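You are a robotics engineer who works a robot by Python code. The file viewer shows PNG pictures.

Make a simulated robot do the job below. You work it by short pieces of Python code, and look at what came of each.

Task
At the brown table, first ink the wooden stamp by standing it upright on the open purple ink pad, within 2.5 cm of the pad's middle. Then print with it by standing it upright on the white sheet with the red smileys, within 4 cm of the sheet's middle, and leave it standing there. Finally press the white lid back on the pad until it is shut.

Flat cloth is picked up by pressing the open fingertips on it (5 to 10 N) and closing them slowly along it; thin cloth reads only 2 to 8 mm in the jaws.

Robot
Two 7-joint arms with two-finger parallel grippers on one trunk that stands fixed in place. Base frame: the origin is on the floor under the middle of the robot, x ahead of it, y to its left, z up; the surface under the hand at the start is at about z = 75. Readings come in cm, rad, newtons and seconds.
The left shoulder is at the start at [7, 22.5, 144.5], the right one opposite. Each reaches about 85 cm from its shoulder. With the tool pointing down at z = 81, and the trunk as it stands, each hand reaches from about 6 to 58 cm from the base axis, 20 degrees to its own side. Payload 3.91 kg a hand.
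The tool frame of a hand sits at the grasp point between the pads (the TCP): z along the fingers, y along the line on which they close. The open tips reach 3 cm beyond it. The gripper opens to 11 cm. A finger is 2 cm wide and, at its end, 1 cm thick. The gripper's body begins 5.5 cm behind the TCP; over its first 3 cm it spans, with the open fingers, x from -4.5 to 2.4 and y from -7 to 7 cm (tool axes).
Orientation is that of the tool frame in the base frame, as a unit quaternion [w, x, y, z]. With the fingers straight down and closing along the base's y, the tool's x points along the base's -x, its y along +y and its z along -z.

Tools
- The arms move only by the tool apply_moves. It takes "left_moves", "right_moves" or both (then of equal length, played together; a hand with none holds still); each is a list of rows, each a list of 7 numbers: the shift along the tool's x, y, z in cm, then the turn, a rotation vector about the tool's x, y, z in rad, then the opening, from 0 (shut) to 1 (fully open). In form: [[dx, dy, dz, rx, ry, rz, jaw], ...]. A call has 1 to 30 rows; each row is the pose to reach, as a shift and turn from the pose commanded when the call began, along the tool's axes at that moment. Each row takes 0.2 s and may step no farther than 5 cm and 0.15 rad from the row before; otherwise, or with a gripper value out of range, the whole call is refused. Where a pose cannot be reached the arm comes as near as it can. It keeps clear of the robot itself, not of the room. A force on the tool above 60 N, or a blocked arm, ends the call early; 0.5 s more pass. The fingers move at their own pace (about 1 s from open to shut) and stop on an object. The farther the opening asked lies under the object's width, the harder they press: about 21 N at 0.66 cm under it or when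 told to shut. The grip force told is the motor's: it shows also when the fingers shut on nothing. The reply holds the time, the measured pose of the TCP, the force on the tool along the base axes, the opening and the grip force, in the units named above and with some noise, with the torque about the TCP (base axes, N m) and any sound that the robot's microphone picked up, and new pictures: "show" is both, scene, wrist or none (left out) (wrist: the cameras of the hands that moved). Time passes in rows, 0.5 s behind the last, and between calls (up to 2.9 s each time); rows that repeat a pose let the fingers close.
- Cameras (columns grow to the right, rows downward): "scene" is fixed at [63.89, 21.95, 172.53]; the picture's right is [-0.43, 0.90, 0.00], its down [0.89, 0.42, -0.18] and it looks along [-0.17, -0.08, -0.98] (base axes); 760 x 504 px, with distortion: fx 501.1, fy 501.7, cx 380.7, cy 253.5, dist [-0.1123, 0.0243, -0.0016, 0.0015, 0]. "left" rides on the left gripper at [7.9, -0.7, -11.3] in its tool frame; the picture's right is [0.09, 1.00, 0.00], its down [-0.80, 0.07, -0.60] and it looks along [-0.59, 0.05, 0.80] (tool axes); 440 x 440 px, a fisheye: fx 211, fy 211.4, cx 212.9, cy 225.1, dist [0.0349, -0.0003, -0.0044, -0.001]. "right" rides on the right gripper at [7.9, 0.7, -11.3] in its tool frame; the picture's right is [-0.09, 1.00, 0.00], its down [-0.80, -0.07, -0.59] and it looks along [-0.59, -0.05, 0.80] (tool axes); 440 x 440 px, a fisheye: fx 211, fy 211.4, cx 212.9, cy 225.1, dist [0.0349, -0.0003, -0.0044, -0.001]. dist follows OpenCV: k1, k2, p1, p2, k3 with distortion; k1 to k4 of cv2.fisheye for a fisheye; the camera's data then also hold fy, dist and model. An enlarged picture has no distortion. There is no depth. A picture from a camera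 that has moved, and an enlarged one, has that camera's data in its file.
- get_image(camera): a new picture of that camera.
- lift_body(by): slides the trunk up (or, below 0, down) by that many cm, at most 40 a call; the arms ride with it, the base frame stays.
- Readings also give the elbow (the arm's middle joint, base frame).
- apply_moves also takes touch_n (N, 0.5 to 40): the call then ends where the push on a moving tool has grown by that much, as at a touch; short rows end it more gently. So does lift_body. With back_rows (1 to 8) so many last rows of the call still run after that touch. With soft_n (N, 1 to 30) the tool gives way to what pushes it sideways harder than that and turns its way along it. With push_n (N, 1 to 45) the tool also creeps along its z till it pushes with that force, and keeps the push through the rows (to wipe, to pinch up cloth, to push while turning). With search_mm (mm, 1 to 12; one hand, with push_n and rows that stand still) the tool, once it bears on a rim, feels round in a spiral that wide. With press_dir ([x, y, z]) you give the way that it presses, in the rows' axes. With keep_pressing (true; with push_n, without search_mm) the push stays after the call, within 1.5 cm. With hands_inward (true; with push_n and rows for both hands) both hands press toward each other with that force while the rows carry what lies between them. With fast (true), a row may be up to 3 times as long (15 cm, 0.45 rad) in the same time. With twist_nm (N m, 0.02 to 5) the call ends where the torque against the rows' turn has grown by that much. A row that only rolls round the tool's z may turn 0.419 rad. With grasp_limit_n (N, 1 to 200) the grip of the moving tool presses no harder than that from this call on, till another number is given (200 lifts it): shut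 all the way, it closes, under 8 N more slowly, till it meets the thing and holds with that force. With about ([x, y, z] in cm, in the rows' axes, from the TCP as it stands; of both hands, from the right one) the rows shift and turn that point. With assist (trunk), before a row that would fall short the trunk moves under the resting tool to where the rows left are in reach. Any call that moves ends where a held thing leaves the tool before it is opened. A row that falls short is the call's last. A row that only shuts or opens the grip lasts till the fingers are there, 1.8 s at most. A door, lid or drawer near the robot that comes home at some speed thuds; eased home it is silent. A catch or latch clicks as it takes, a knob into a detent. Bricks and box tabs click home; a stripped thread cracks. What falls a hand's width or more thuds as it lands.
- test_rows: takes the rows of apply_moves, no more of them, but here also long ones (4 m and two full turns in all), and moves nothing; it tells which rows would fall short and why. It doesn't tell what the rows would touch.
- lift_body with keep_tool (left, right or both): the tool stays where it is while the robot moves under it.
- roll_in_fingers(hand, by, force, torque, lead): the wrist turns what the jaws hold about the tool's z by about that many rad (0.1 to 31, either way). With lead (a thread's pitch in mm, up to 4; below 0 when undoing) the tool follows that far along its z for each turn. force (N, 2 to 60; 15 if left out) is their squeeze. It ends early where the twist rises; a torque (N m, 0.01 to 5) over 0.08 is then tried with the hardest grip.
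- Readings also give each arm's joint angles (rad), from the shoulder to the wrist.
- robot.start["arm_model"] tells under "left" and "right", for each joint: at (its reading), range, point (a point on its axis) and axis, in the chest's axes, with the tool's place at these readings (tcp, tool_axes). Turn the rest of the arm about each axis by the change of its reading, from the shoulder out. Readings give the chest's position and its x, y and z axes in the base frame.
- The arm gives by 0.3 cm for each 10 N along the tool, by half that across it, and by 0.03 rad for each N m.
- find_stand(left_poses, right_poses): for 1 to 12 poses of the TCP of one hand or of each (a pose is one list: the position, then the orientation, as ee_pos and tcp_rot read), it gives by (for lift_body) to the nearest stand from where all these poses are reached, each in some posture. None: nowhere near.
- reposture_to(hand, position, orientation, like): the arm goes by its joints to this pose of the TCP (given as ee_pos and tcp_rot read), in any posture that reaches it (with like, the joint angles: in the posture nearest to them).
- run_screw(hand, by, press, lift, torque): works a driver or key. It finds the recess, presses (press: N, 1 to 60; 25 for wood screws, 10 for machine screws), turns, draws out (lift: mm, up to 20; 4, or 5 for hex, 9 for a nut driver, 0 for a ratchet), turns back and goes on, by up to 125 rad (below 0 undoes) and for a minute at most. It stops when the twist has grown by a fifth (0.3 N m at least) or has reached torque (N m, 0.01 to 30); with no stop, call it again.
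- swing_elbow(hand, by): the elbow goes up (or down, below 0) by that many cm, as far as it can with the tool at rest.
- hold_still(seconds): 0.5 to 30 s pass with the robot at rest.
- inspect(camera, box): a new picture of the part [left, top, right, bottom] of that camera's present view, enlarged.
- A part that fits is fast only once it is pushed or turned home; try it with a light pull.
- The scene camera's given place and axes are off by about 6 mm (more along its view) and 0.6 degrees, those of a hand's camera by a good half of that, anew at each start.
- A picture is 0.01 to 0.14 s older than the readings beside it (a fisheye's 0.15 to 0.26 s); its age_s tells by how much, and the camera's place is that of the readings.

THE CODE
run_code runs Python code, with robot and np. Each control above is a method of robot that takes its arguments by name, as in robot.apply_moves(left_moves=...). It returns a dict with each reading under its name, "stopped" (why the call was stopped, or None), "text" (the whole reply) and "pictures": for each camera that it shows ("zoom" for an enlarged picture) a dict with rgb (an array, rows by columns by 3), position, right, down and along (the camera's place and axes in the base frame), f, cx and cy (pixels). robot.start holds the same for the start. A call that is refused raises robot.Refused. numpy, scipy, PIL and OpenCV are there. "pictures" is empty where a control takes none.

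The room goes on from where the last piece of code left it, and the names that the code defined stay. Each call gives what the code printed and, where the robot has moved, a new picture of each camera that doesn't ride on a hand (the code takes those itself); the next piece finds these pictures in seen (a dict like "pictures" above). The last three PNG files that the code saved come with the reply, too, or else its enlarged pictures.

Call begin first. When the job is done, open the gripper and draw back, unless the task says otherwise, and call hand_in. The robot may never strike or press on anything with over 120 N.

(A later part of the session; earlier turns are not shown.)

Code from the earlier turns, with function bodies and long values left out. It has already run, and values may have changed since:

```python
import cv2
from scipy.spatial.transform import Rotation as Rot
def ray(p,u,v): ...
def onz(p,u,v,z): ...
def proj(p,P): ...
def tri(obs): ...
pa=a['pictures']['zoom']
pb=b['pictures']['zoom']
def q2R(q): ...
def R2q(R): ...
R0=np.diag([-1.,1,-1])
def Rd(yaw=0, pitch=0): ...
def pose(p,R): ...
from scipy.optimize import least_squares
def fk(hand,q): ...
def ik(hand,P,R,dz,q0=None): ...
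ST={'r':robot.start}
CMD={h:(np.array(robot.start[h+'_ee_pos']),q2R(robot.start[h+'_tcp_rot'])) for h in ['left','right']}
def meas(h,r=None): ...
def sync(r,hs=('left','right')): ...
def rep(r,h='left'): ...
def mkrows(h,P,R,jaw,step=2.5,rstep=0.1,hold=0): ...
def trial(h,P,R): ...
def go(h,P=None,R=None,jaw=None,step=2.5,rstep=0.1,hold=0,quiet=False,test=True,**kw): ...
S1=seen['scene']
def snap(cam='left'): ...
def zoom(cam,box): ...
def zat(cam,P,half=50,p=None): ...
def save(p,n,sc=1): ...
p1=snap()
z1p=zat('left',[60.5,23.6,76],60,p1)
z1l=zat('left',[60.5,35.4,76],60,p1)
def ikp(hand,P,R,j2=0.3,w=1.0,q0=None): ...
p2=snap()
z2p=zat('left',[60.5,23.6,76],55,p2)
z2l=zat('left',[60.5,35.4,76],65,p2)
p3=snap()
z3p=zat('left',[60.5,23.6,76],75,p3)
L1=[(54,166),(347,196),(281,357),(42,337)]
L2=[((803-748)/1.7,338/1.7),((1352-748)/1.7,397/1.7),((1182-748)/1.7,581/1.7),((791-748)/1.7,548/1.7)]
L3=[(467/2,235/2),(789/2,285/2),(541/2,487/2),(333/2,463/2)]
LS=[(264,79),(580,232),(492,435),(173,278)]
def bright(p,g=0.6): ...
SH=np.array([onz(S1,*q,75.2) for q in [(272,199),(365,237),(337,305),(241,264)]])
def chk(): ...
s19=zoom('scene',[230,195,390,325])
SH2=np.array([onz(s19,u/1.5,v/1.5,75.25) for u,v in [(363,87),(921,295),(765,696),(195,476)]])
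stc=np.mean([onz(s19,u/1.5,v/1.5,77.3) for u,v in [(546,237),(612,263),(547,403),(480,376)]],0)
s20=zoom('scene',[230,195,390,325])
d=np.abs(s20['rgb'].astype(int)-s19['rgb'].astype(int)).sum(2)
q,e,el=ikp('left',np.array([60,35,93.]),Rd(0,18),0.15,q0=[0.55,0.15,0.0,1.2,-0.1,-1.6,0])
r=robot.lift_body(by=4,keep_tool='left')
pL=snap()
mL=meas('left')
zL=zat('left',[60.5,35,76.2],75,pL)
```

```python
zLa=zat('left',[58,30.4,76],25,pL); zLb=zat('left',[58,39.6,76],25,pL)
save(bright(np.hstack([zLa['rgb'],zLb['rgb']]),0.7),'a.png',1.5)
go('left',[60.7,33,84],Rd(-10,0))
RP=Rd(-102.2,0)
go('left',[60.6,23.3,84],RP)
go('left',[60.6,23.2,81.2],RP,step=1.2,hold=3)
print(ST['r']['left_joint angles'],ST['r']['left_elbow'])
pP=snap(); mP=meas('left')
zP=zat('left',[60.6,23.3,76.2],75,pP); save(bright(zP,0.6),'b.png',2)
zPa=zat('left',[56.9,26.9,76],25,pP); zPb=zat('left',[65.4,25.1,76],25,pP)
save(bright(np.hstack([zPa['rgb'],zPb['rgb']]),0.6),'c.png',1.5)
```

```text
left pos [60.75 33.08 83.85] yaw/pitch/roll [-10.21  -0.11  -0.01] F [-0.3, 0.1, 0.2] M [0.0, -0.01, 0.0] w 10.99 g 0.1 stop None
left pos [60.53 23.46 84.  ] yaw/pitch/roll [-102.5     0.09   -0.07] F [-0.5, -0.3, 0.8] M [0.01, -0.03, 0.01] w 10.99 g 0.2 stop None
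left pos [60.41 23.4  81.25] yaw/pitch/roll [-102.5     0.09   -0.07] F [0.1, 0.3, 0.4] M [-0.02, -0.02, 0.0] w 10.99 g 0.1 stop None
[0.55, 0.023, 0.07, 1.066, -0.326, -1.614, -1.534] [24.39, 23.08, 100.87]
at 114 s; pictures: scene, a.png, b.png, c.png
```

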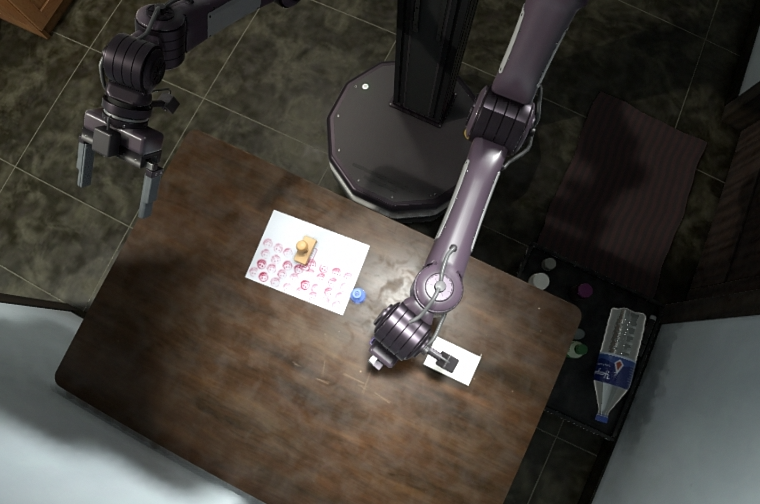

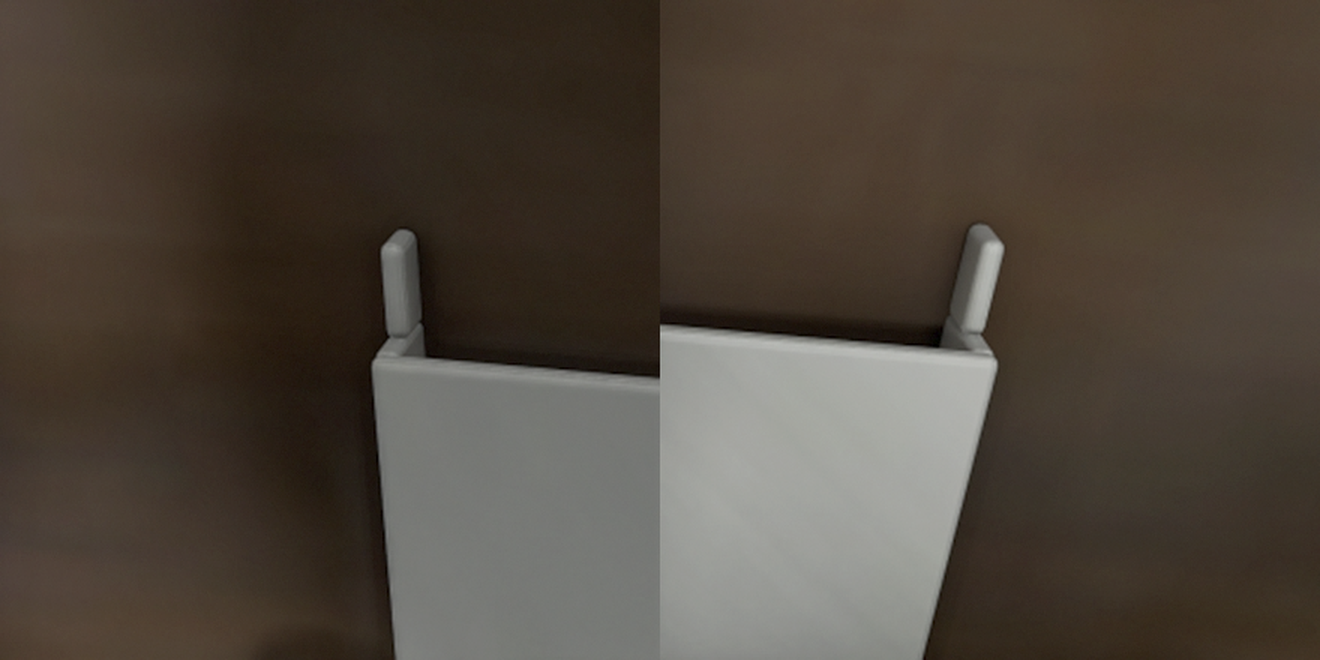

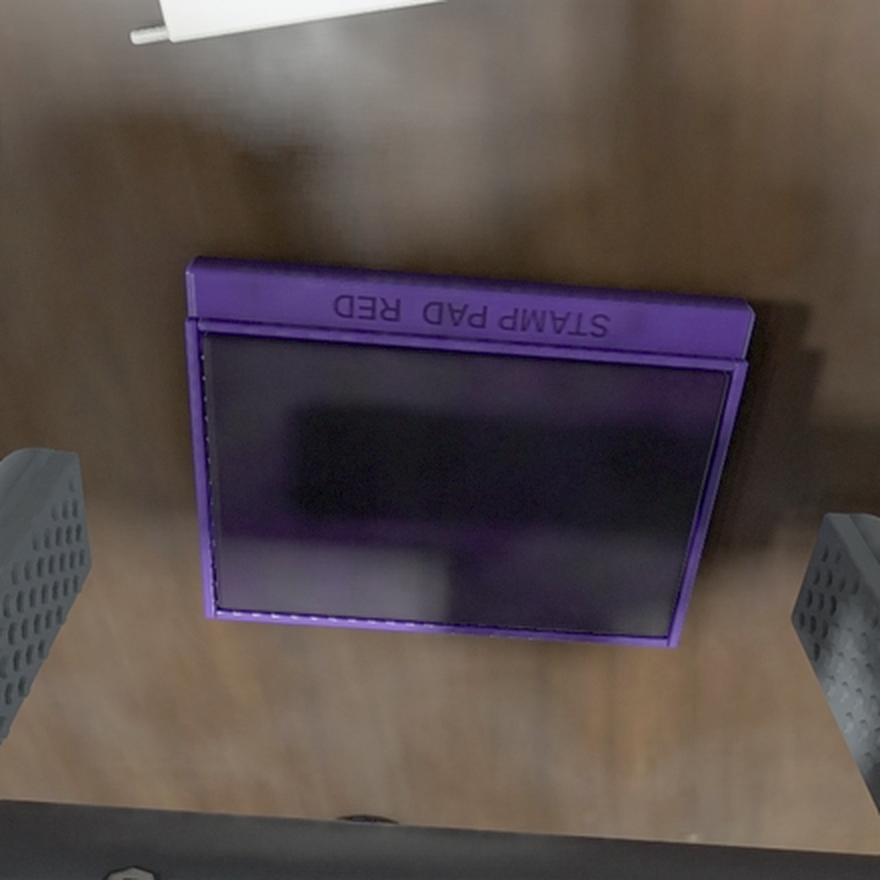

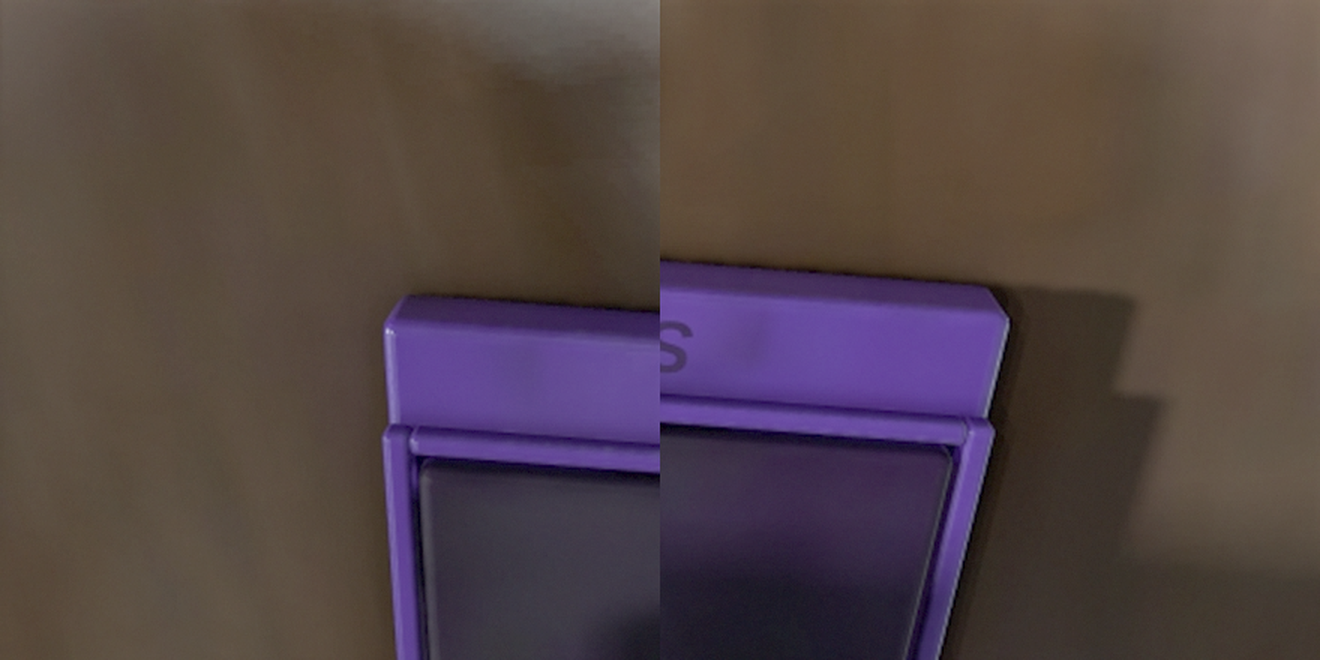

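```python
CAMT=np.array([7.9,-0.7,-11.3])
def camfix(p,t,w):
    # correction given in the camera's own frame of the unzoomed left camera
    return p
# zoom pictures of a fisheye are re-aimed, so express the correction in the tool frame of the moment
def toolR(pfull):
    Cb=np.array([pfull['right'],pfull['down'],pfull['along']]).T
    return Cb@CT.T
CT=mL[1].T@np.array([pL['right'],pL['down'],pL['along']]).T
def fixed(z,pfull,t,w):
    Rt=toolR(pfull); dR=Rot.from_rotvec(Rt@w).as_matrix()
    q=dict(z); q['position']=np.array(z['position'])+Rt@t
    for k in ['right','down','along']: q[k]=dR@np.array(z[k])
    return q
def rect(c):
    x,y,z,yaw,L,W=c; a=np.array([np.cos(yaw),np.sin(yaw),0]); b=np.array([-np.sin(yaw),np.cos(yaw),0]); o=np.array([x,y,z])
    # a: away from the tab/label side; order near-left, near-right, far-right, far-left
    return np.array([o-a*W/2-b*L/2,o-a*W/2+b*L/2,o+a*W/2+b*L/2,o+a*W/2-b*L/2])
lidobs=[(z1l,p1,L1),(z2l,p2,L2),(z3p,p3,L3),(zL,pL,[(156/2,293/2),(771/2,347/2),(692/2,661/2),(181/2,625/2)])]
# pad order: near(label)-left = (57,26.7); near-right=(65.3,24.9); far-right=(64.2,19.6); far-left=(55.8,21.4)
padobs=[(z1p,p1,[(346,175),(319,395),(185,362),(164,115)]),
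        (z2p,p2,[(590/1.7,326/1.7),(592/1.7,645/1.7),(333/1.7,598/1.7),(130/1.7,205/1.7)]),
        (zP,pP,[(185/2,321/2),(748/2,363/2),(677/2,647/2),(205/2,617/2)])]
padS=[(543,182),(343,451),(175,320),(378,54)]
def res(v):
    t,w,cl,cp,ts=v[:3],v[3:6],v[6:12],v[12:18],v[18:21]
    out=[t/0.3,w/0.006,ts/1.0]
    for obs,cc in ((lidobs,cl),(padobs,cp)):
        for z,pf,pts in obs:
            out.append(((proj(fixed(z,pf,t,w),rect(cc))-np.array(pts))/z['f']/0.002).ravel())
    for z,pts,cc in ((pb,LS,cl),(pa,padS,cp)):
        q=dict(z);q['position']=np.array(z['position'])+ts
        out.append(((proj(q,rect(cc))-np.array(pts))/z['f']/0.0006).ravel())
    return np.concatenate(out)
v0=np.r_[np.zeros(6),60.7,35,76.3,0,9.3,5.8,60.6,23.1,76.3,np.radians(-102),8.8,5.5,0,0,0]
s=least_squares(res,v0); V=s.x
print('t',V[:3],'w',np.degrees(V[3:6]),'ts',V[18:]); print('lid',V[6:12],np.degrees(V[9])); print('pad',V[12:18],np.degrees(V[15])); print(np.round(s.fun[9:],1))
tC,wC=V[:3],V[3:6]
for nm,z,pf,pts,zz in [('lid',zL,pL,lidobs[3][2],V[8]),('pad',zP,pP,padobs[2][2],V[14])]:
    Q=np.array([onz(fixed(z,pf,tC,wC),*u,zz) for u in pts]); print(nm,Q,Q.mean(0),[round(np.linalg.norm(Q[i]-Q[(i+1)%4]),3) for i in range(4)])
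```

```text
t [ 0.237 -0.072 -0.135] w [ 0.129 -0.13   0.082] ts [ 0.202 -0.359 -0.123]
lid [60.651 34.974 76.148 -0.002  9.316  5.812] -0.09704618157699244
pad [60.611 22.89  76.121 -1.779  8.84   5.613] -101.91664343308558
[-0.   1.3  0.2  2.  -0.8  1.1 -0.6 -0.   3.8  3.1  2.1  0.6  0.2 -0.5  1.9 -1.4 -0.4  0.9  1.5 -0.7 -3.7 -2.1 -1.5 -2.3 -2.8 -0.5  0.3 -0.8 -0.9
 -0.2 -1.1 -0.4 -2.   1.  -1.5  1.2 -0.2  0.1 -2.1 -1.8 -0.6  1.3  2.2 -0.1  2.5 -1.3  2.4 -1.6 -0.2 -0.7 -0.2 -0.2 -0.8  1.5 -0.1  1.3 -0.1  0.2
  0.1 -0.1  0.3 -0.7  0.3  0.   0.2  0.3  0.2  0.1 -0.1 -0.2 -1.   0.2]
lid [[57.745 30.408 76.148]
 [57.78  39.637 76.148]
 [63.569 39.663 76.148]
 [63.564 30.354 76.148]] [60.665 35.016 76.148] [np.float64(9.229), np.float64(5.789), np.float64(9.309), np.float64(5.819)]
pad [[56.869 26.526 76.121]
 [65.525 24.717 76.121]
 [64.391 19.302 76.121]
 [55.728 21.119 76.121]] [60.628 22.916 76.121] [np.float64(8.842), np.float64(5.533), np.float64(8.851), np.float64(5.526)]
at 114 s; pictures: none, as the robot has not moved
```

```python
def settle(h,P,R,n=2,**kw):
    # go to P,R and trim the command by the measured error (free air only)
    P=np.array(P,float); r=go(h,P,R,hold=2,quiet=True,**kw)
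    for i in range(n):
        pm,Rm=meas(h); e=P-pm; er=Rot.from_matrix(R@Rm.T).as_rotvec()
        if np.linalg.norm(e)<0.05 and np.linalg.norm(er)<0.003: break
        pc,Rc=CMD[h]
        r=go(h,pc+0.8*e,Rot.from_rotvec(0.8*er).as_matrix()@Rc,hold=2,quiet=True,test=False)
    rep(r,h); return r
go('left',[60.6,23.3,83.5],RP)
go('left',[60.66,35,83],Rd(0))
go('left',[60.66,35,80],Rd(0),step=1.2)
settle('left',[60.66,35.0,79.6],Rd(0))
zq=zat('left',[60.5,35,76.2],95); save(bright(zq,0.7),'b.png',2)
```

```text
left pos [60.55 23.48 83.52] yaw/pitch/roll [-102.5     0.07    0.09] F [0.0, 0.2, -0.4] M [-0.02, -0.02, -0.02] w 10.99 g 0.0 stop None
left pos [60.62 35.25 82.98] yaw/pitch/roll [-0.23  0.12 -0.46] F [-0.6, -0.1, 0.0] M [-0.04, 0.01, -0.03] w 10.99 g 0.1 stop None
left pos [60.67 35.16 79.86] yaw/pitch/roll [-0.34  0.12 -0.46] F [0.3, -0.3, -1.3] M [-0.02, 0.01, 0.0] w 10.99 g 0.0 stop None
left pos [60.75 35.02 79.47] yaw/pitch/roll [0.11 0.34 0.23] F [-0.7, -0.1, 0.1] M [0.02, -0.01, 0.01] w 10.99 g 0.0 stop None
at 122 s; pictures: scene, b.png
```

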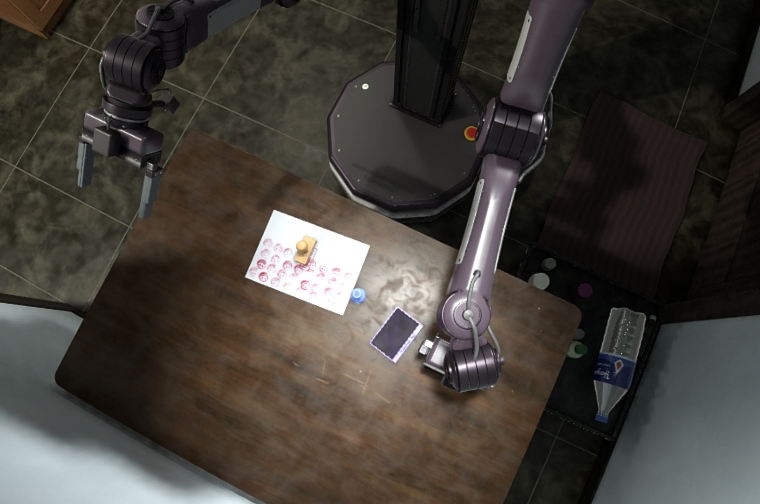

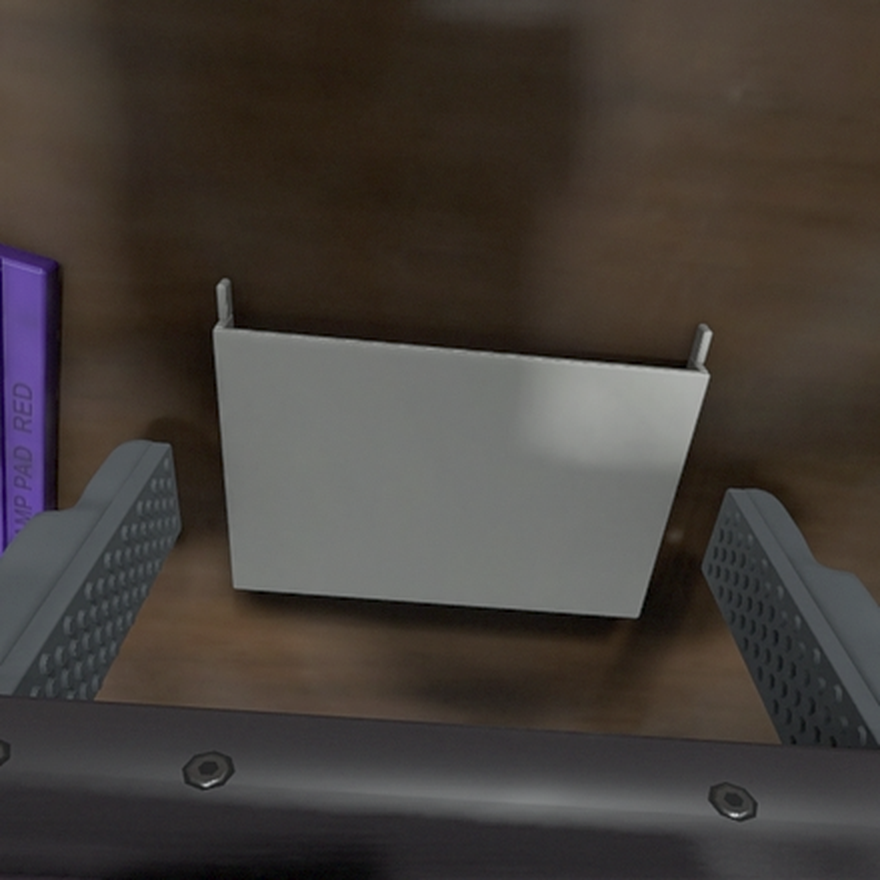

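```python
pc0,Rc0=CMD['left']; print(pc0)
r=go('left',[pc0[0],pc0[1],77.5],Rc0,step=0.12,touch_n=2.5)
zt=meas('left')[0][2]; print('table',zt-3)
CMD['left']=(np.array([pc0[0],pc0[1],zt]),Rc0)
go('left',[pc0[0],pc0[1],zt+0.3],Rc0,step=0.1,hold=3)
zq=zat('left',[60.5,35,76.2],100); save(bright(zq,0.7),'b.png',2)
```

```text
[60.668 34.848 79.504]
TEXT ["left joints allow a turn about the tool's z of: [4.014, -5.585]", 'stops so far: 1', "stopped in row 15 (left hand): the force on the tool changed by as much as was asked; the commanded pose now lies on the row's line, as far along as the tool got"]
left pos [60.65 34.88 78.04] yaw/pitch/roll [0.11 0.23 0.11] F [0.4, 0.2, 0.7] M [-0.03, 0.03, -0.01] w 10.99 g 0.2 stop stopped in row 15 (left hand): the force on the tool changed by as much as was asked; the commanded pose now lies on the row's line, as far along as the tool got
table 75.04
left pos [60.63 34.99 78.22] yaw/pitch/roll [0.11 0.23 0.23] F [0.6, -1.0, -0.8] M [-0.02, 0.02, 0.0] w 10.99 g 0.0 stop None
at 126 s; pictures: scene, b.png
```

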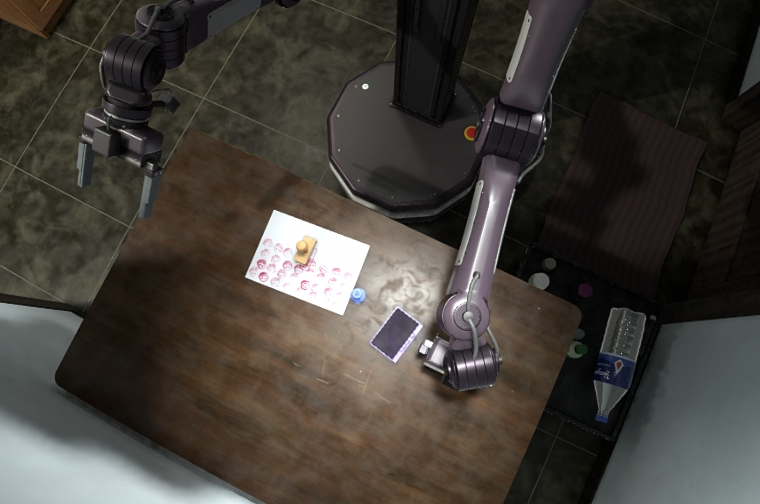

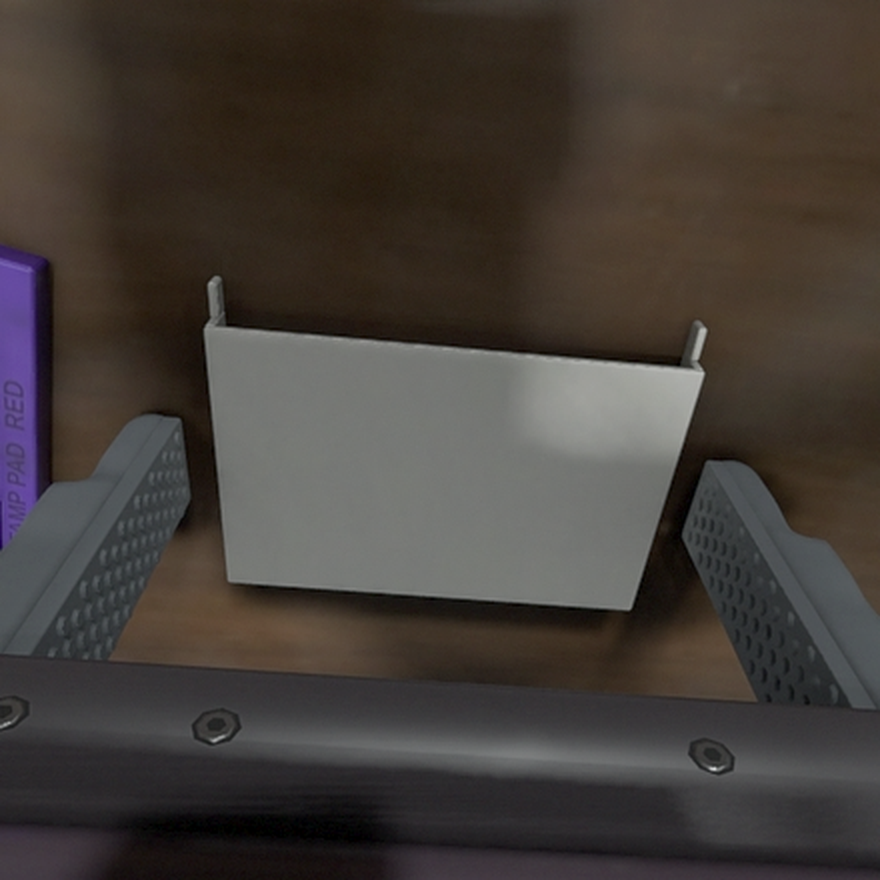

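```python
go('left',jaw=0.89,hold=3)
go('left',jaw=0.76,hold=6)
mG=meas('left'); pG=snap(); zG=zat('left',[60.5,35,76.2],90,pG)
pc0,Rc0=CMD['left']
go('left',pc0+[0,0,1],Rc0,step=0.3,hold=4)
pH=snap(); mH=meas('left'); zH=zat('left',mH[0]+[-0.1,0,-2],90,pH)
save(bright(zG,0.7),'a.png',2); save(bright(zH,0.7),'b.png',2)
```

```text
left pos [60.67 34.97 78.2 ] yaw/pitch/roll [0.11 0.23 0.23] F [0.0, 0.0, 0.0] M [0.03, 0.02, -0.03] w 9.8 g 0.1 stop None
left pos [60.74 35.1  78.38] yaw/pitch/roll [0.23 0.   0.11] F [-0.5, -0.2, -0.5] M [0.01, 0.0, -0.02] w 9.37 g 20.4 stop None
left pos [60.77 34.96 79.25] yaw/pitch/roll [0.23 0.   0.11] F [0.2, 0.3, -1.1] M [0.0, 0.0, 0.0] w 9.37 g 20.9 stop None
at 131 s; pictures: scene, a.png, b.png
```

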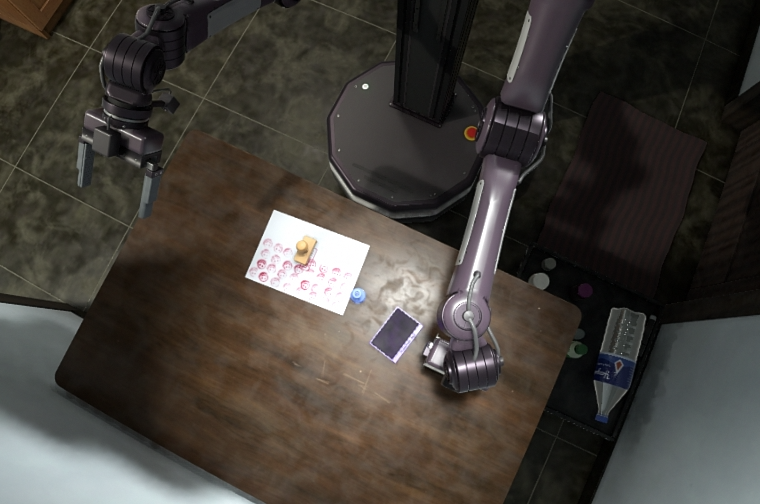

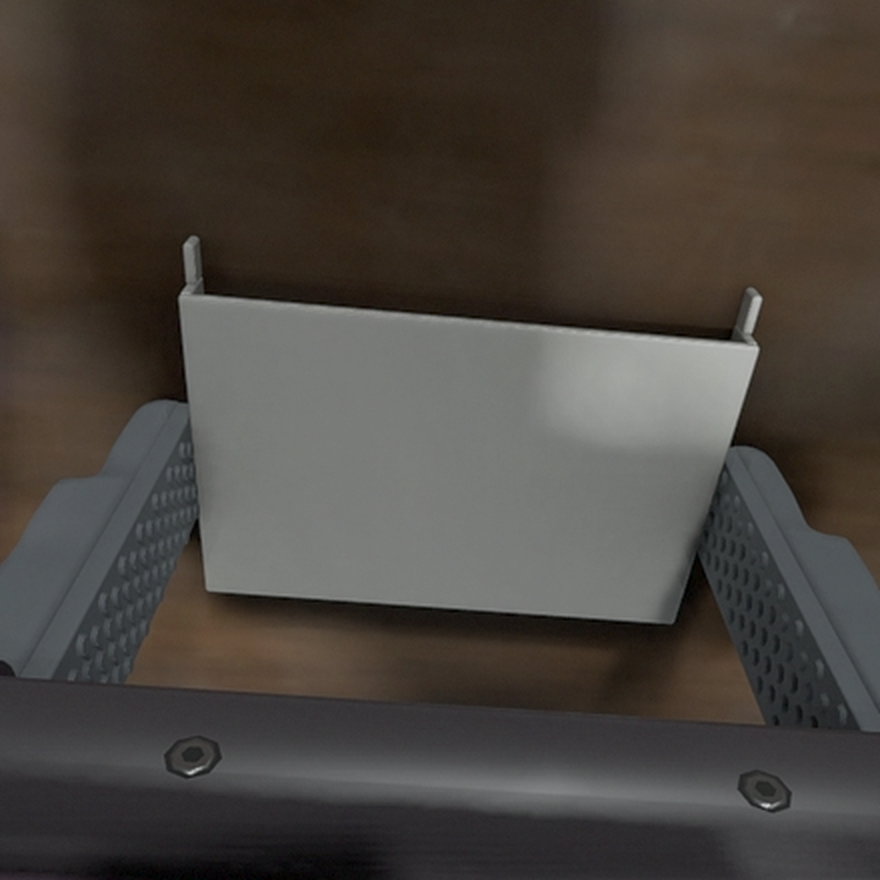

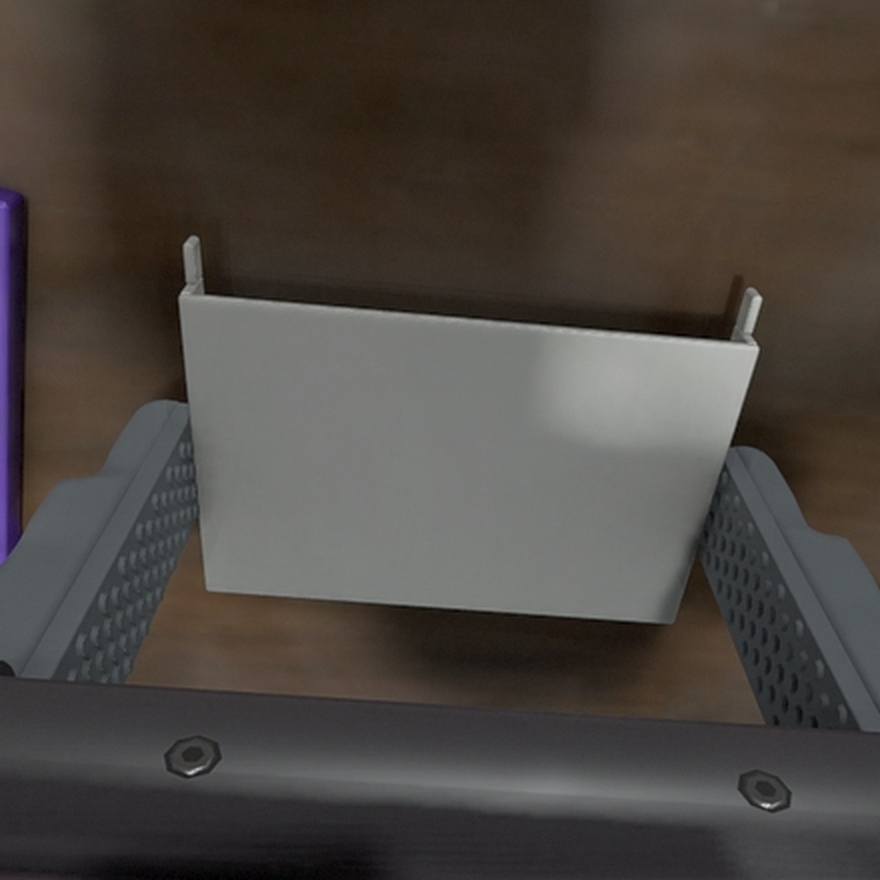

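```python
lp=[(179/2,295/2),(759/2,348/2),(676/2,625/2),(206/2,590/2)]
QG=np.array([onz(fixed(zG,pG,tC,wC),*u,76.15) for u in lp]); print(QG,QG.mean(0),[round(np.linalg.norm(QG[i]-QG[(i+1)%4]),3) for i in range(4)])
LT=(QG-mG[0])@mG[1]; print('lid in tool',LT,LT.mean(0))
ax=(LT[1]+LT[2]-LT[0]-LT[3]); print('lid yaw in tool',np.degrees(np.arctan2(ax[0],ax[1])))
QP=np.array([onz(fixed(zP,pP,tC,wC),*u,76.12) for u in padobs[2][2]])
ax=(QP[1]+QP[2]-QP[0]-QP[3]); pyaw=np.degrees(np.arctan2(ax[1],ax[0]))-90; print('pad yaw',pyaw)
RP=Rd(pyaw,0); aP=np.array([np.cos(np.radians(pyaw)),np.sin(np.radians(pyaw)),0]); bP=np.array([-aP[1],aP[0],0])
Cl=QP.mean(0)+0.1*aP
lc=LT.mean(0).copy(); lc[2]=0
Tg=Cl-RP@lc; print('TCP target',Tg)
def chk():
    r=ST['r']; assert r['left_gripper_force']>15 and 9.25<r['left_gripper_width']<9.45 and not r['stopped'], 'grip changed'
go('left',[60.7,34,82],Rd(0),step=1.2); chk()
go('left',[60.7,28,82],Rd(-60),step=1.5); chk()
go('left',[Tg[0],Tg[1],82],RP,step=1.5); chk()
settle('left',[Tg[0],Tg[1],80.3],RP,step=0.6); chk()
pI=snap(); mI=meas('left'); zI=zat('left',mI[0]-aP*1.0+[0,0,-3],90,pI); save(bright(zI,0.6),'b.png',2)
```

```text
[[57.681 30.509 76.15 ]
 [57.703 39.766 76.15 ]
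 [63.538 39.849 76.15 ]
 [63.496 30.495 76.15 ]] [60.604 35.155 76.15 ] [np.float64(9.257), np.float64(5.835), np.float64(9.354), np.float64(5.815)]
lid in tool [[ 3.078 -4.583  2.221]
 [ 3.018  4.673  2.239]
 [-2.817  4.733  2.239]
 [-2.737 -4.621  2.221]] [0.136 0.051 2.23 ]
lid yaw in tool -0.42782784201760393
pad yaw -101.82620802452321
TCP target [60.53  22.695 76.12 ]
left pos [60.61 34.41 82.  ] yaw/pitch/roll [-0.34  0.34 -0.34] F [0.3, 0.2, -0.2] M [-0.02, -0.03, -0.03] w 9.37 g 20.4 stop None
left pos [60.69 28.16 81.99] yaw/pitch/roll [-60.26   0.27  -0.24] F [-0.2, 0.3, -0.9] M [0.0, 0.03, 0.03] w 9.37 g 20.5 stop None
left pos [60.53 22.75 81.95] yaw/pitch/roll [-102.18    0.16    0.02] F [0.1, -0.8, -0.4] M [-0.02, -0.01, 0.01] w 9.37 g 20.3 stop None
left pos [60.49 22.62 80.18] yaw/pitch/roll [-101.77   -0.57    0.02] F [-0.4, 0.2, 0.4] M [-0.01, -0.01, 0.02] w 9.37 g 20.2 stop None
at 140 s; pictures: scene, b.png
```

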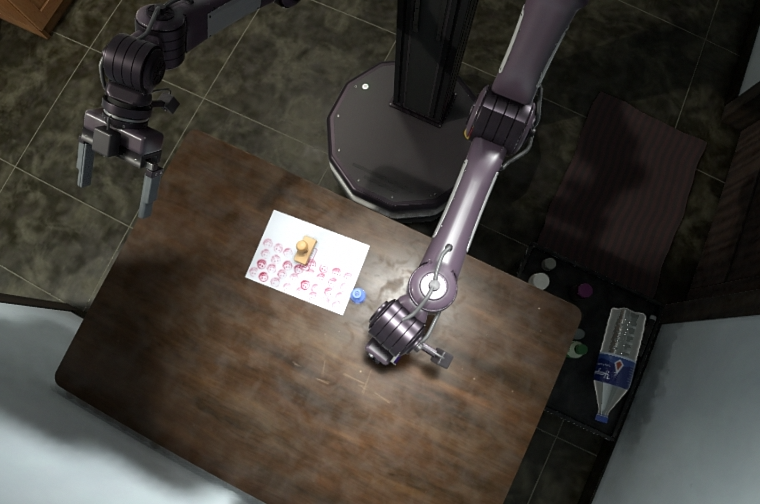

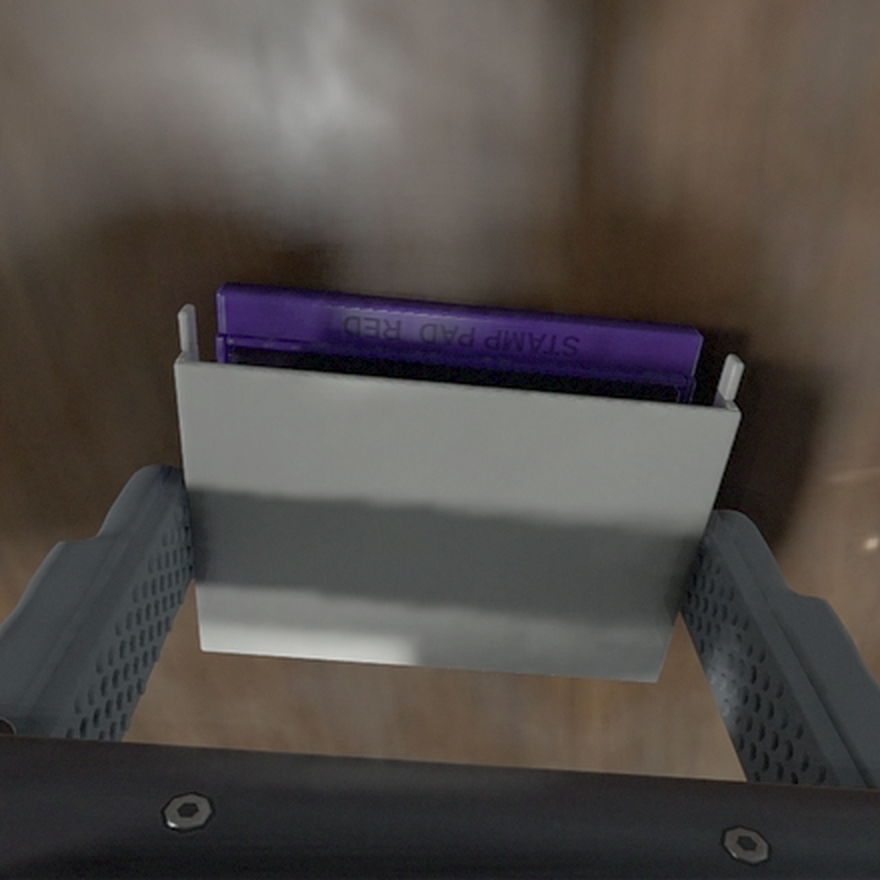

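```python
def corners(tag='b.png',half=22):
    pf=snap(); m=meas('left')
    za=zat('left',QP[0]+[0,0,0.4*(m[0][2]-78.4)],half,pf); zb=zat('left',QP[1]+[0,0,0.4*(m[0][2]-78.4)],half,pf)
    save(bright(np.hstack([za['rgb'],zb['rgb']]),0.5),tag,1.5)
    fa,fb=fixed(za,pf,tC,wC),fixed(zb,pf,tC,wC)
    Lw=LT@m[1].T+m[0]
    print('pred rim',proj(fa,QP[0])*1.5,proj(fb,QP[1])*1.5+[660,0],'pred lid',proj(fa,Lw[0])*1.5,proj(fb,Lw[1])*1.5+[660,0])
    return fa,fb,m
def offs(fa,fb,m,ra,rb,la,lb):
    A=onz(fa,ra[0]/1.5,ra[1]/1.5,76.12);B=onz(fb,(rb[0]-660)/1.5,rb[1]/1.5,76.12)
    Lw=LT@m[1].T+m[0]
    C=onz(fa,la[0]/1.5,la[1]/1.5,Lw[0][2]);D=onz(fb,(lb[0]-660)/1.5,lb[1]/1.5,Lw[1][2])
    print('rim len',np.linalg.norm(A-B),'lid len',np.linalg.norm(C-D))
    d=(C+D-A-B)/2
    print('lid-rim along a(far+)',d@aP,'along b',d@bP,'yaw diff',np.degrees(np.arctan2((D-C)[1],(D-C)[0])-np.arctan2((B-A)[1],(B-A)[0])), 'rim shift',((A+B)-(QP[0]+QP[1]))/2)
fa,fb,m=corners()
```

```text
pred rim [[408.245 344.269]] [[954.695 341.887]] pred lid [[294.736 440.017]] [[1059.034  461.79 ]]
at 140 s; pictures: b.png
```

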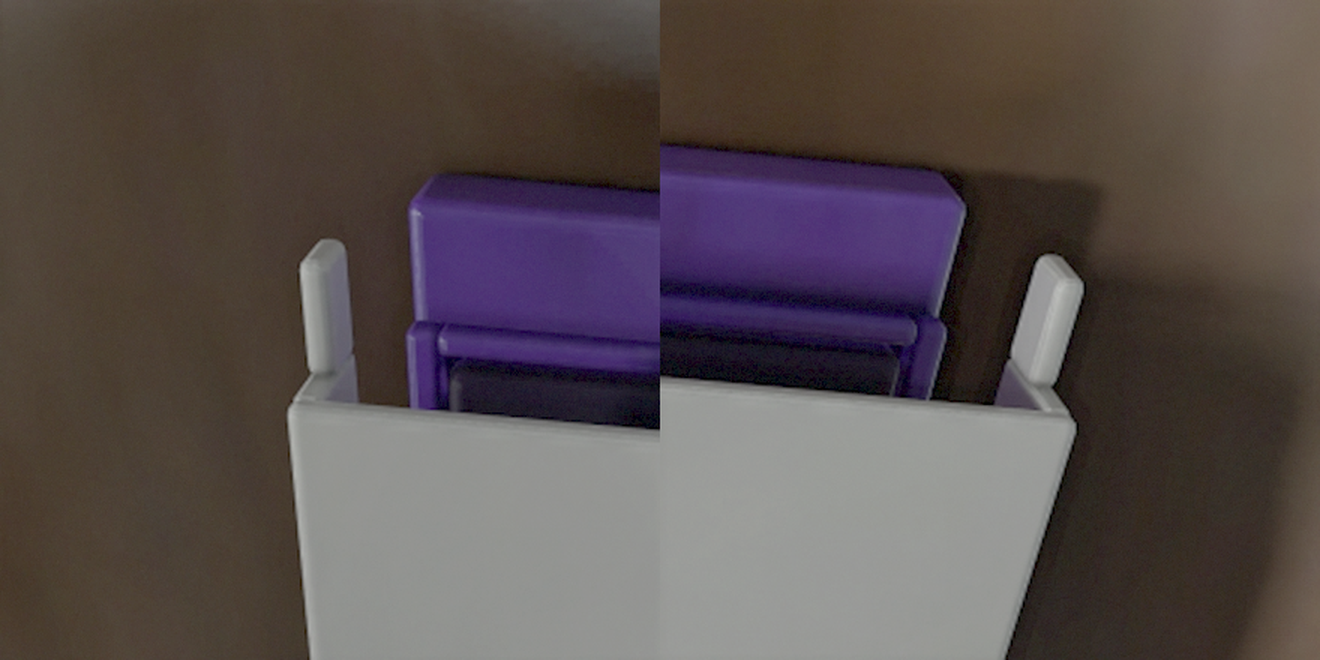

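```python
u,v=proj(pG,[60.5,35,76.2])[0]
boxG=[u-90,v-90,u+90,v+90]
zJ=zoom('left',boxG); mJ=meas('left')
ov=np.stack([cv2.cvtColor(bright(zG,0.7),cv2.COLOR_RGB2GRAY),cv2.cvtColor(bright(zJ,0.7),cv2.COLOR_RGB2GRAY),cv2.cvtColor(bright(zJ,0.7),cv2.COLOR_RGB2GRAY)],2)
save(ov,'a.png',2.5)
pf=snap()
print(proj(fixed(zJ,pf,tC,wC),LT@mJ[1].T+mJ[0])*2, np.array(lp)*2)
print({k:v for k,v in zJ.items() if k!='rgb'}); print({k:v for k,v in fa.items() if k!='rgb'})
print(mG[1].T@(pG['position']-mG[0]),mJ[1].T@(pf['position']-mJ[0]))
print(Rot.from_matrix(toolR(pG).T@mG[1]).as_rotvec(),Rot.from_matrix(toolR(pf).T@mJ[1]).as_rotvec())
```

```text
[[181.128 307.738]
 [753.254 361.249]
 [671.599 632.91 ]
 [206.531 597.21 ]] [[179. 295.]
 [759. 348.]
 [676. 625.]
 [206. 590.]]
{'position': array([61.44, 30.53, 91.57]), 'right': array([ 0.994, -0.114,  0.001]), 'down': array([-0.093, -0.804,  0.587]), 'along': array([-0.066, -0.584, -0.809]), 'f': 439.1, 'cx': 225.1, 'cy': 289.3, 'age_s': 0.212}
{'position': array([61.417, 30.775, 91.707]), 'right': array([ 0.993, -0.116, -0.001]), 'down': array([-0.093, -0.803,  0.589]), 'along': array([-0.069, -0.585, -0.808]), 'f': 1641.4, 'cx': 699.4, 'cy': 799.6, 'age_s': 0.212}
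[  7.833  -0.686 -11.241] [  8.051  -0.679 -11.31 ]
[0.002 0.    0.002] [ 0.001 -0.001  0.004]
at 140 s; pictures: a.png
```

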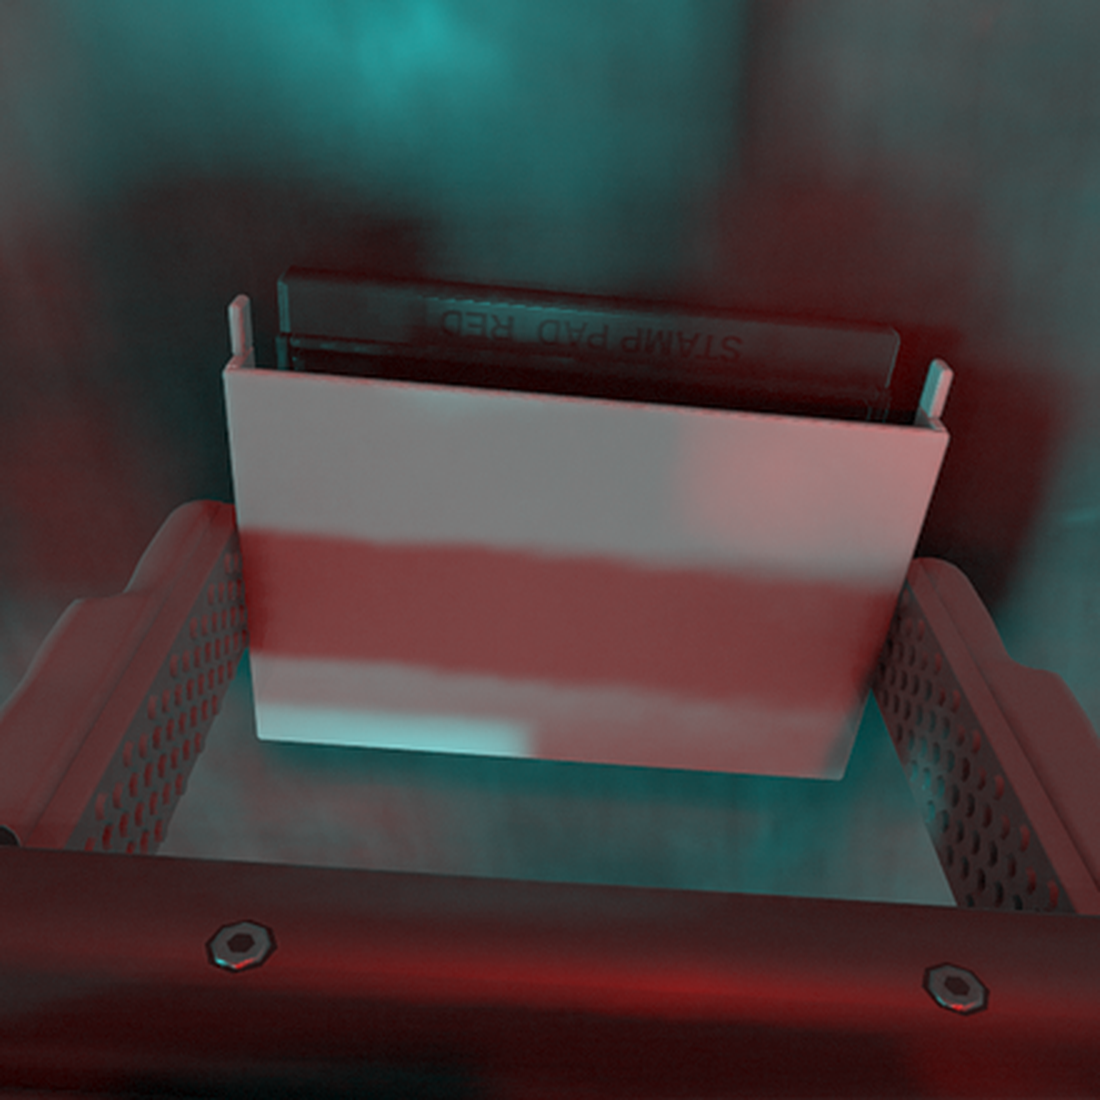

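```python
def toolpose(pf):
    Rt=toolR(pf); return np.array(pf['position'])-Rt@CAMT,Rt
mG2=toolpose(pG); print(mG2[0],mG[0]); LT=(QG-mG2[0])@mG2[1]; print(LT,LT.mean(0))
print('now',toolpose(pf)[0],'cmd',CMD['left'][0])
def corners(tag='b.png',half=22):
    pf=snap(); m=toolpose(pf)
    za=zat('left',QP[0]+[0,0,0.4*(m[0][2]-78.4)],half,pf); zb=zat('left',QP[1]+[0,0,0.4*(m[0][2]-78.4)],half,pf)
    save(bright(np.hstack([za['rgb'],zb['rgb']]),0.5),tag,1.5)
    fa,fb=fixed(za,pf,tC,wC),fixed(zb,pf,tC,wC)
    Lw=LT@m[1].T+m[0]
    e=Rot.from_matrix(m[1]@R0.T).as_euler('ZYX',degrees=True)
    print('tool',m[0],e,'campos',pf['position'],za['position'],zb['position'])
    print('pred rim',proj(fa,QP[0])*1.5,proj(fb,QP[1])*1.5+[660,0],'pred lid',proj(fa,Lw[0])*1.5,proj(fb,Lw[1])*1.5+[660,0])
    return fa,fb,m
offs(fa,fb,toolpose(pf),(407,331),(947,329),(288,411),(1077,427))
for i in range(4):
    r=robot.hold_still(seconds=0.5); print(r['left_ee_pos'],r['left_tcp_rot'],toolpose(snap())[0])
```

```text
[60.812 35.15  78.328] [60.74 35.1  78.38]
[[ 3.158 -4.632  2.157]
 [ 3.084  4.624  2.195]
 [-2.751  4.675  2.198]
 [-2.657 -4.679  2.16 ]] [ 0.208 -0.003  2.177]
now [60.587 22.767 80.186] cmd [60.547 22.551 80.188]
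rim len 8.77442808459405 lid len 9.27957378989625
lid-rim along a(far+) -0.11964214725479042 along b 0.010721226230819208 yaw diff 0.0014666545527242463 rim shift [-0.019  0.087  0.   ]
[60.49, 22.61, 80.18] [-0.003, 0.776, 0.631, 0.004] [60.587 22.755 80.187]
[60.49, 22.6, 80.18] [-0.003, 0.776, 0.631, 0.004] [60.586 22.753 80.188]
[60.49, 22.6, 80.18] [-0.003, 0.776, 0.631, 0.004] [60.587 22.753 80.188]
[60.49, 22.61, 80.18] [-0.003, 0.776, 0.631, 0.004] [60.587 22.755 80.188]
at 142 s; pictures: scene
```

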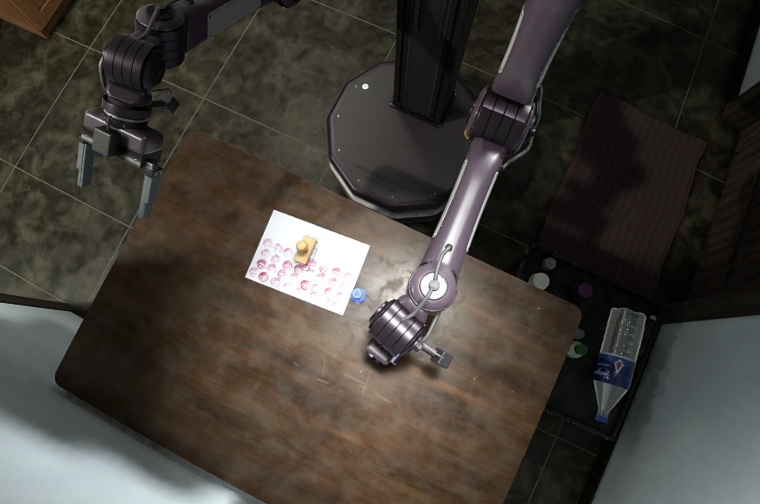

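```python
pc0,Rc0=CMD['left']
Rc1=Rc0@Rot.from_rotvec([0,-0.005,0]).as_matrix()
print(Rot.from_matrix(Rc0@R0.T).as_euler('ZYX',degrees=True),Rot.from_matrix(Rc1@R0.T).as_euler('ZYX',degrees=True))
go('left',pc0+0.18*aP+[0,0,-0.5],Rc1,step=0.15,hold=3,touch_n=2.5)
fa,fb,m=corners()
```

```text
[-101.262    0.445   -0.109] [-101.261    0.159   -0.109]
left pos [60.51 22.52 79.69] yaw/pitch/roll [-101.61   -0.12    0.39] F [0.2, -0.4, -0.1] M [0.03, -0.03, 0.0] w 9.37 g 20.6 stop None
tool [60.552 22.505 79.815] [-101.577    0.131    0.291] campos [61.39 30.37 91.13] [61.39 30.37 91.13] [61.39 30.37 91.13]
pred rim [[400.039 357.251]] [[962.623 342.114]] pred lid [[304.09  445.327]] [[1061.158  450.793]]
at 143 s; pictures: scene, b.png
```

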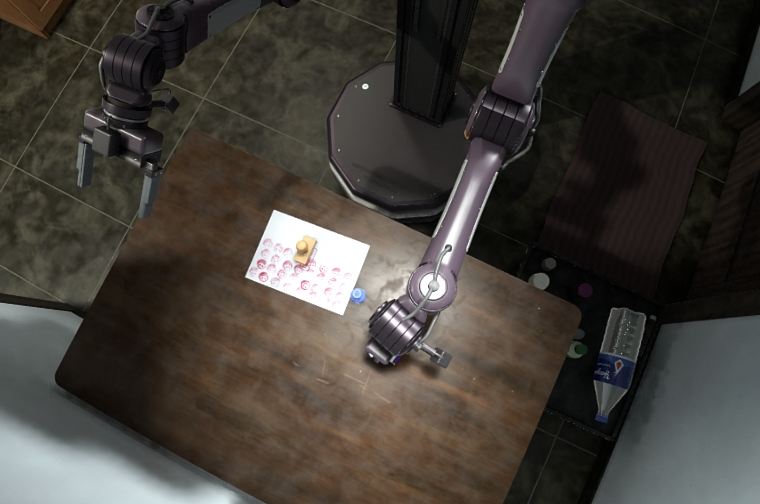

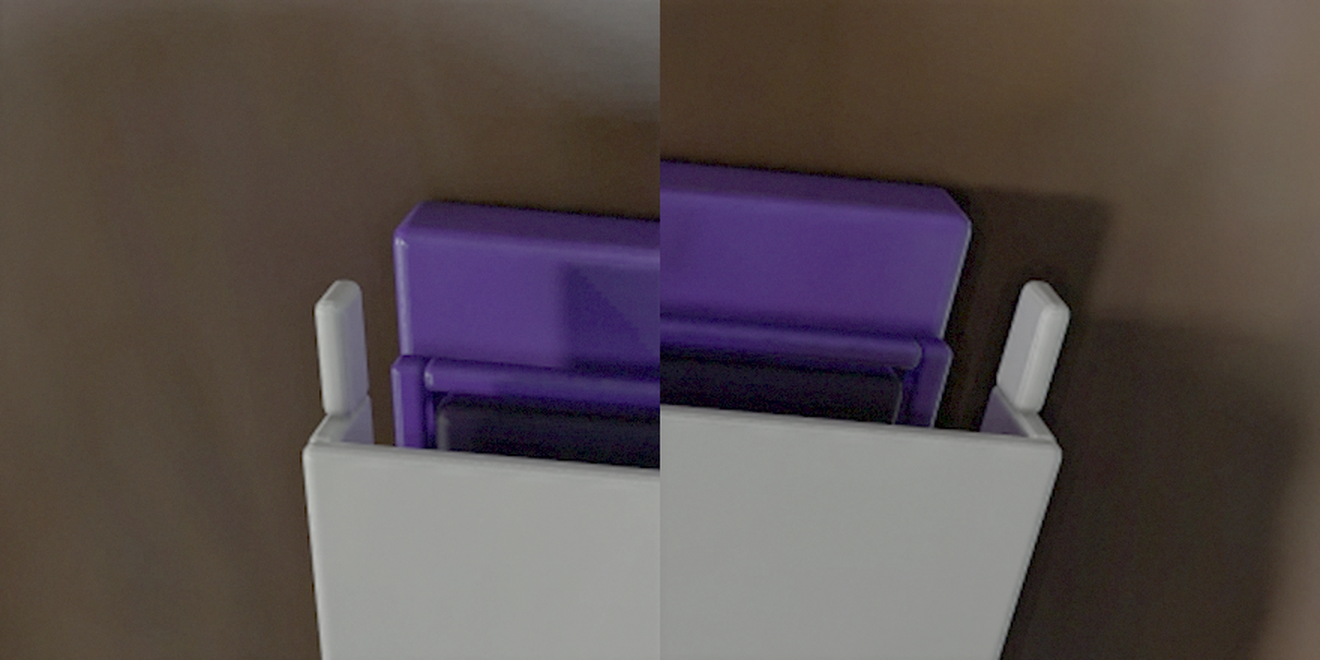

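```python
offs(fa,fb,m,(392,364),(953,350),(303,452),(1062,455))
pc0,Rc0=CMD['left']
r=go('left',[pc0[0],pc0[1],78.9],Rc0,step=0.08,hold=2,touch_n=2)
print([l for l in r['text'].split('\n') if not l.startswith(('left_','right_','chest','trunk','clock'))])
fa,fb,m=corners()
```

```text
rim len 8.848077745052448 lid len 9.278973106085747
lid-rim along a(far+) 0.03839696200955884 along b 0.05080615046750894 yaw diff -0.0752962072992129 rim shift [-0.059 -0.038  0.   ]
left pos [60.5  22.46 78.89] yaw/pitch/roll [-101.61   -0.03    0.32] F [0.5, 0.0, 0.2] M [-0.03, 0.01, 0.02] w 9.37 g 20.8 stop None
["left joints allow a turn about the tool's z of: [3.665, -6.283]", 'stops so far: 1']
tool [60.509 22.573 78.896] [-101.57     0.123    0.267] campos [61.35 30.44 90.21] [61.35 30.44 90.21] [61.35 30.44 90.21]
pred rim [[387.949 377.852]] [[970.616 370.079]] pred lid [[315.421 405.81 ]] [[1023.458  414.137]]
at 146 s; pictures: scene, b.png
```

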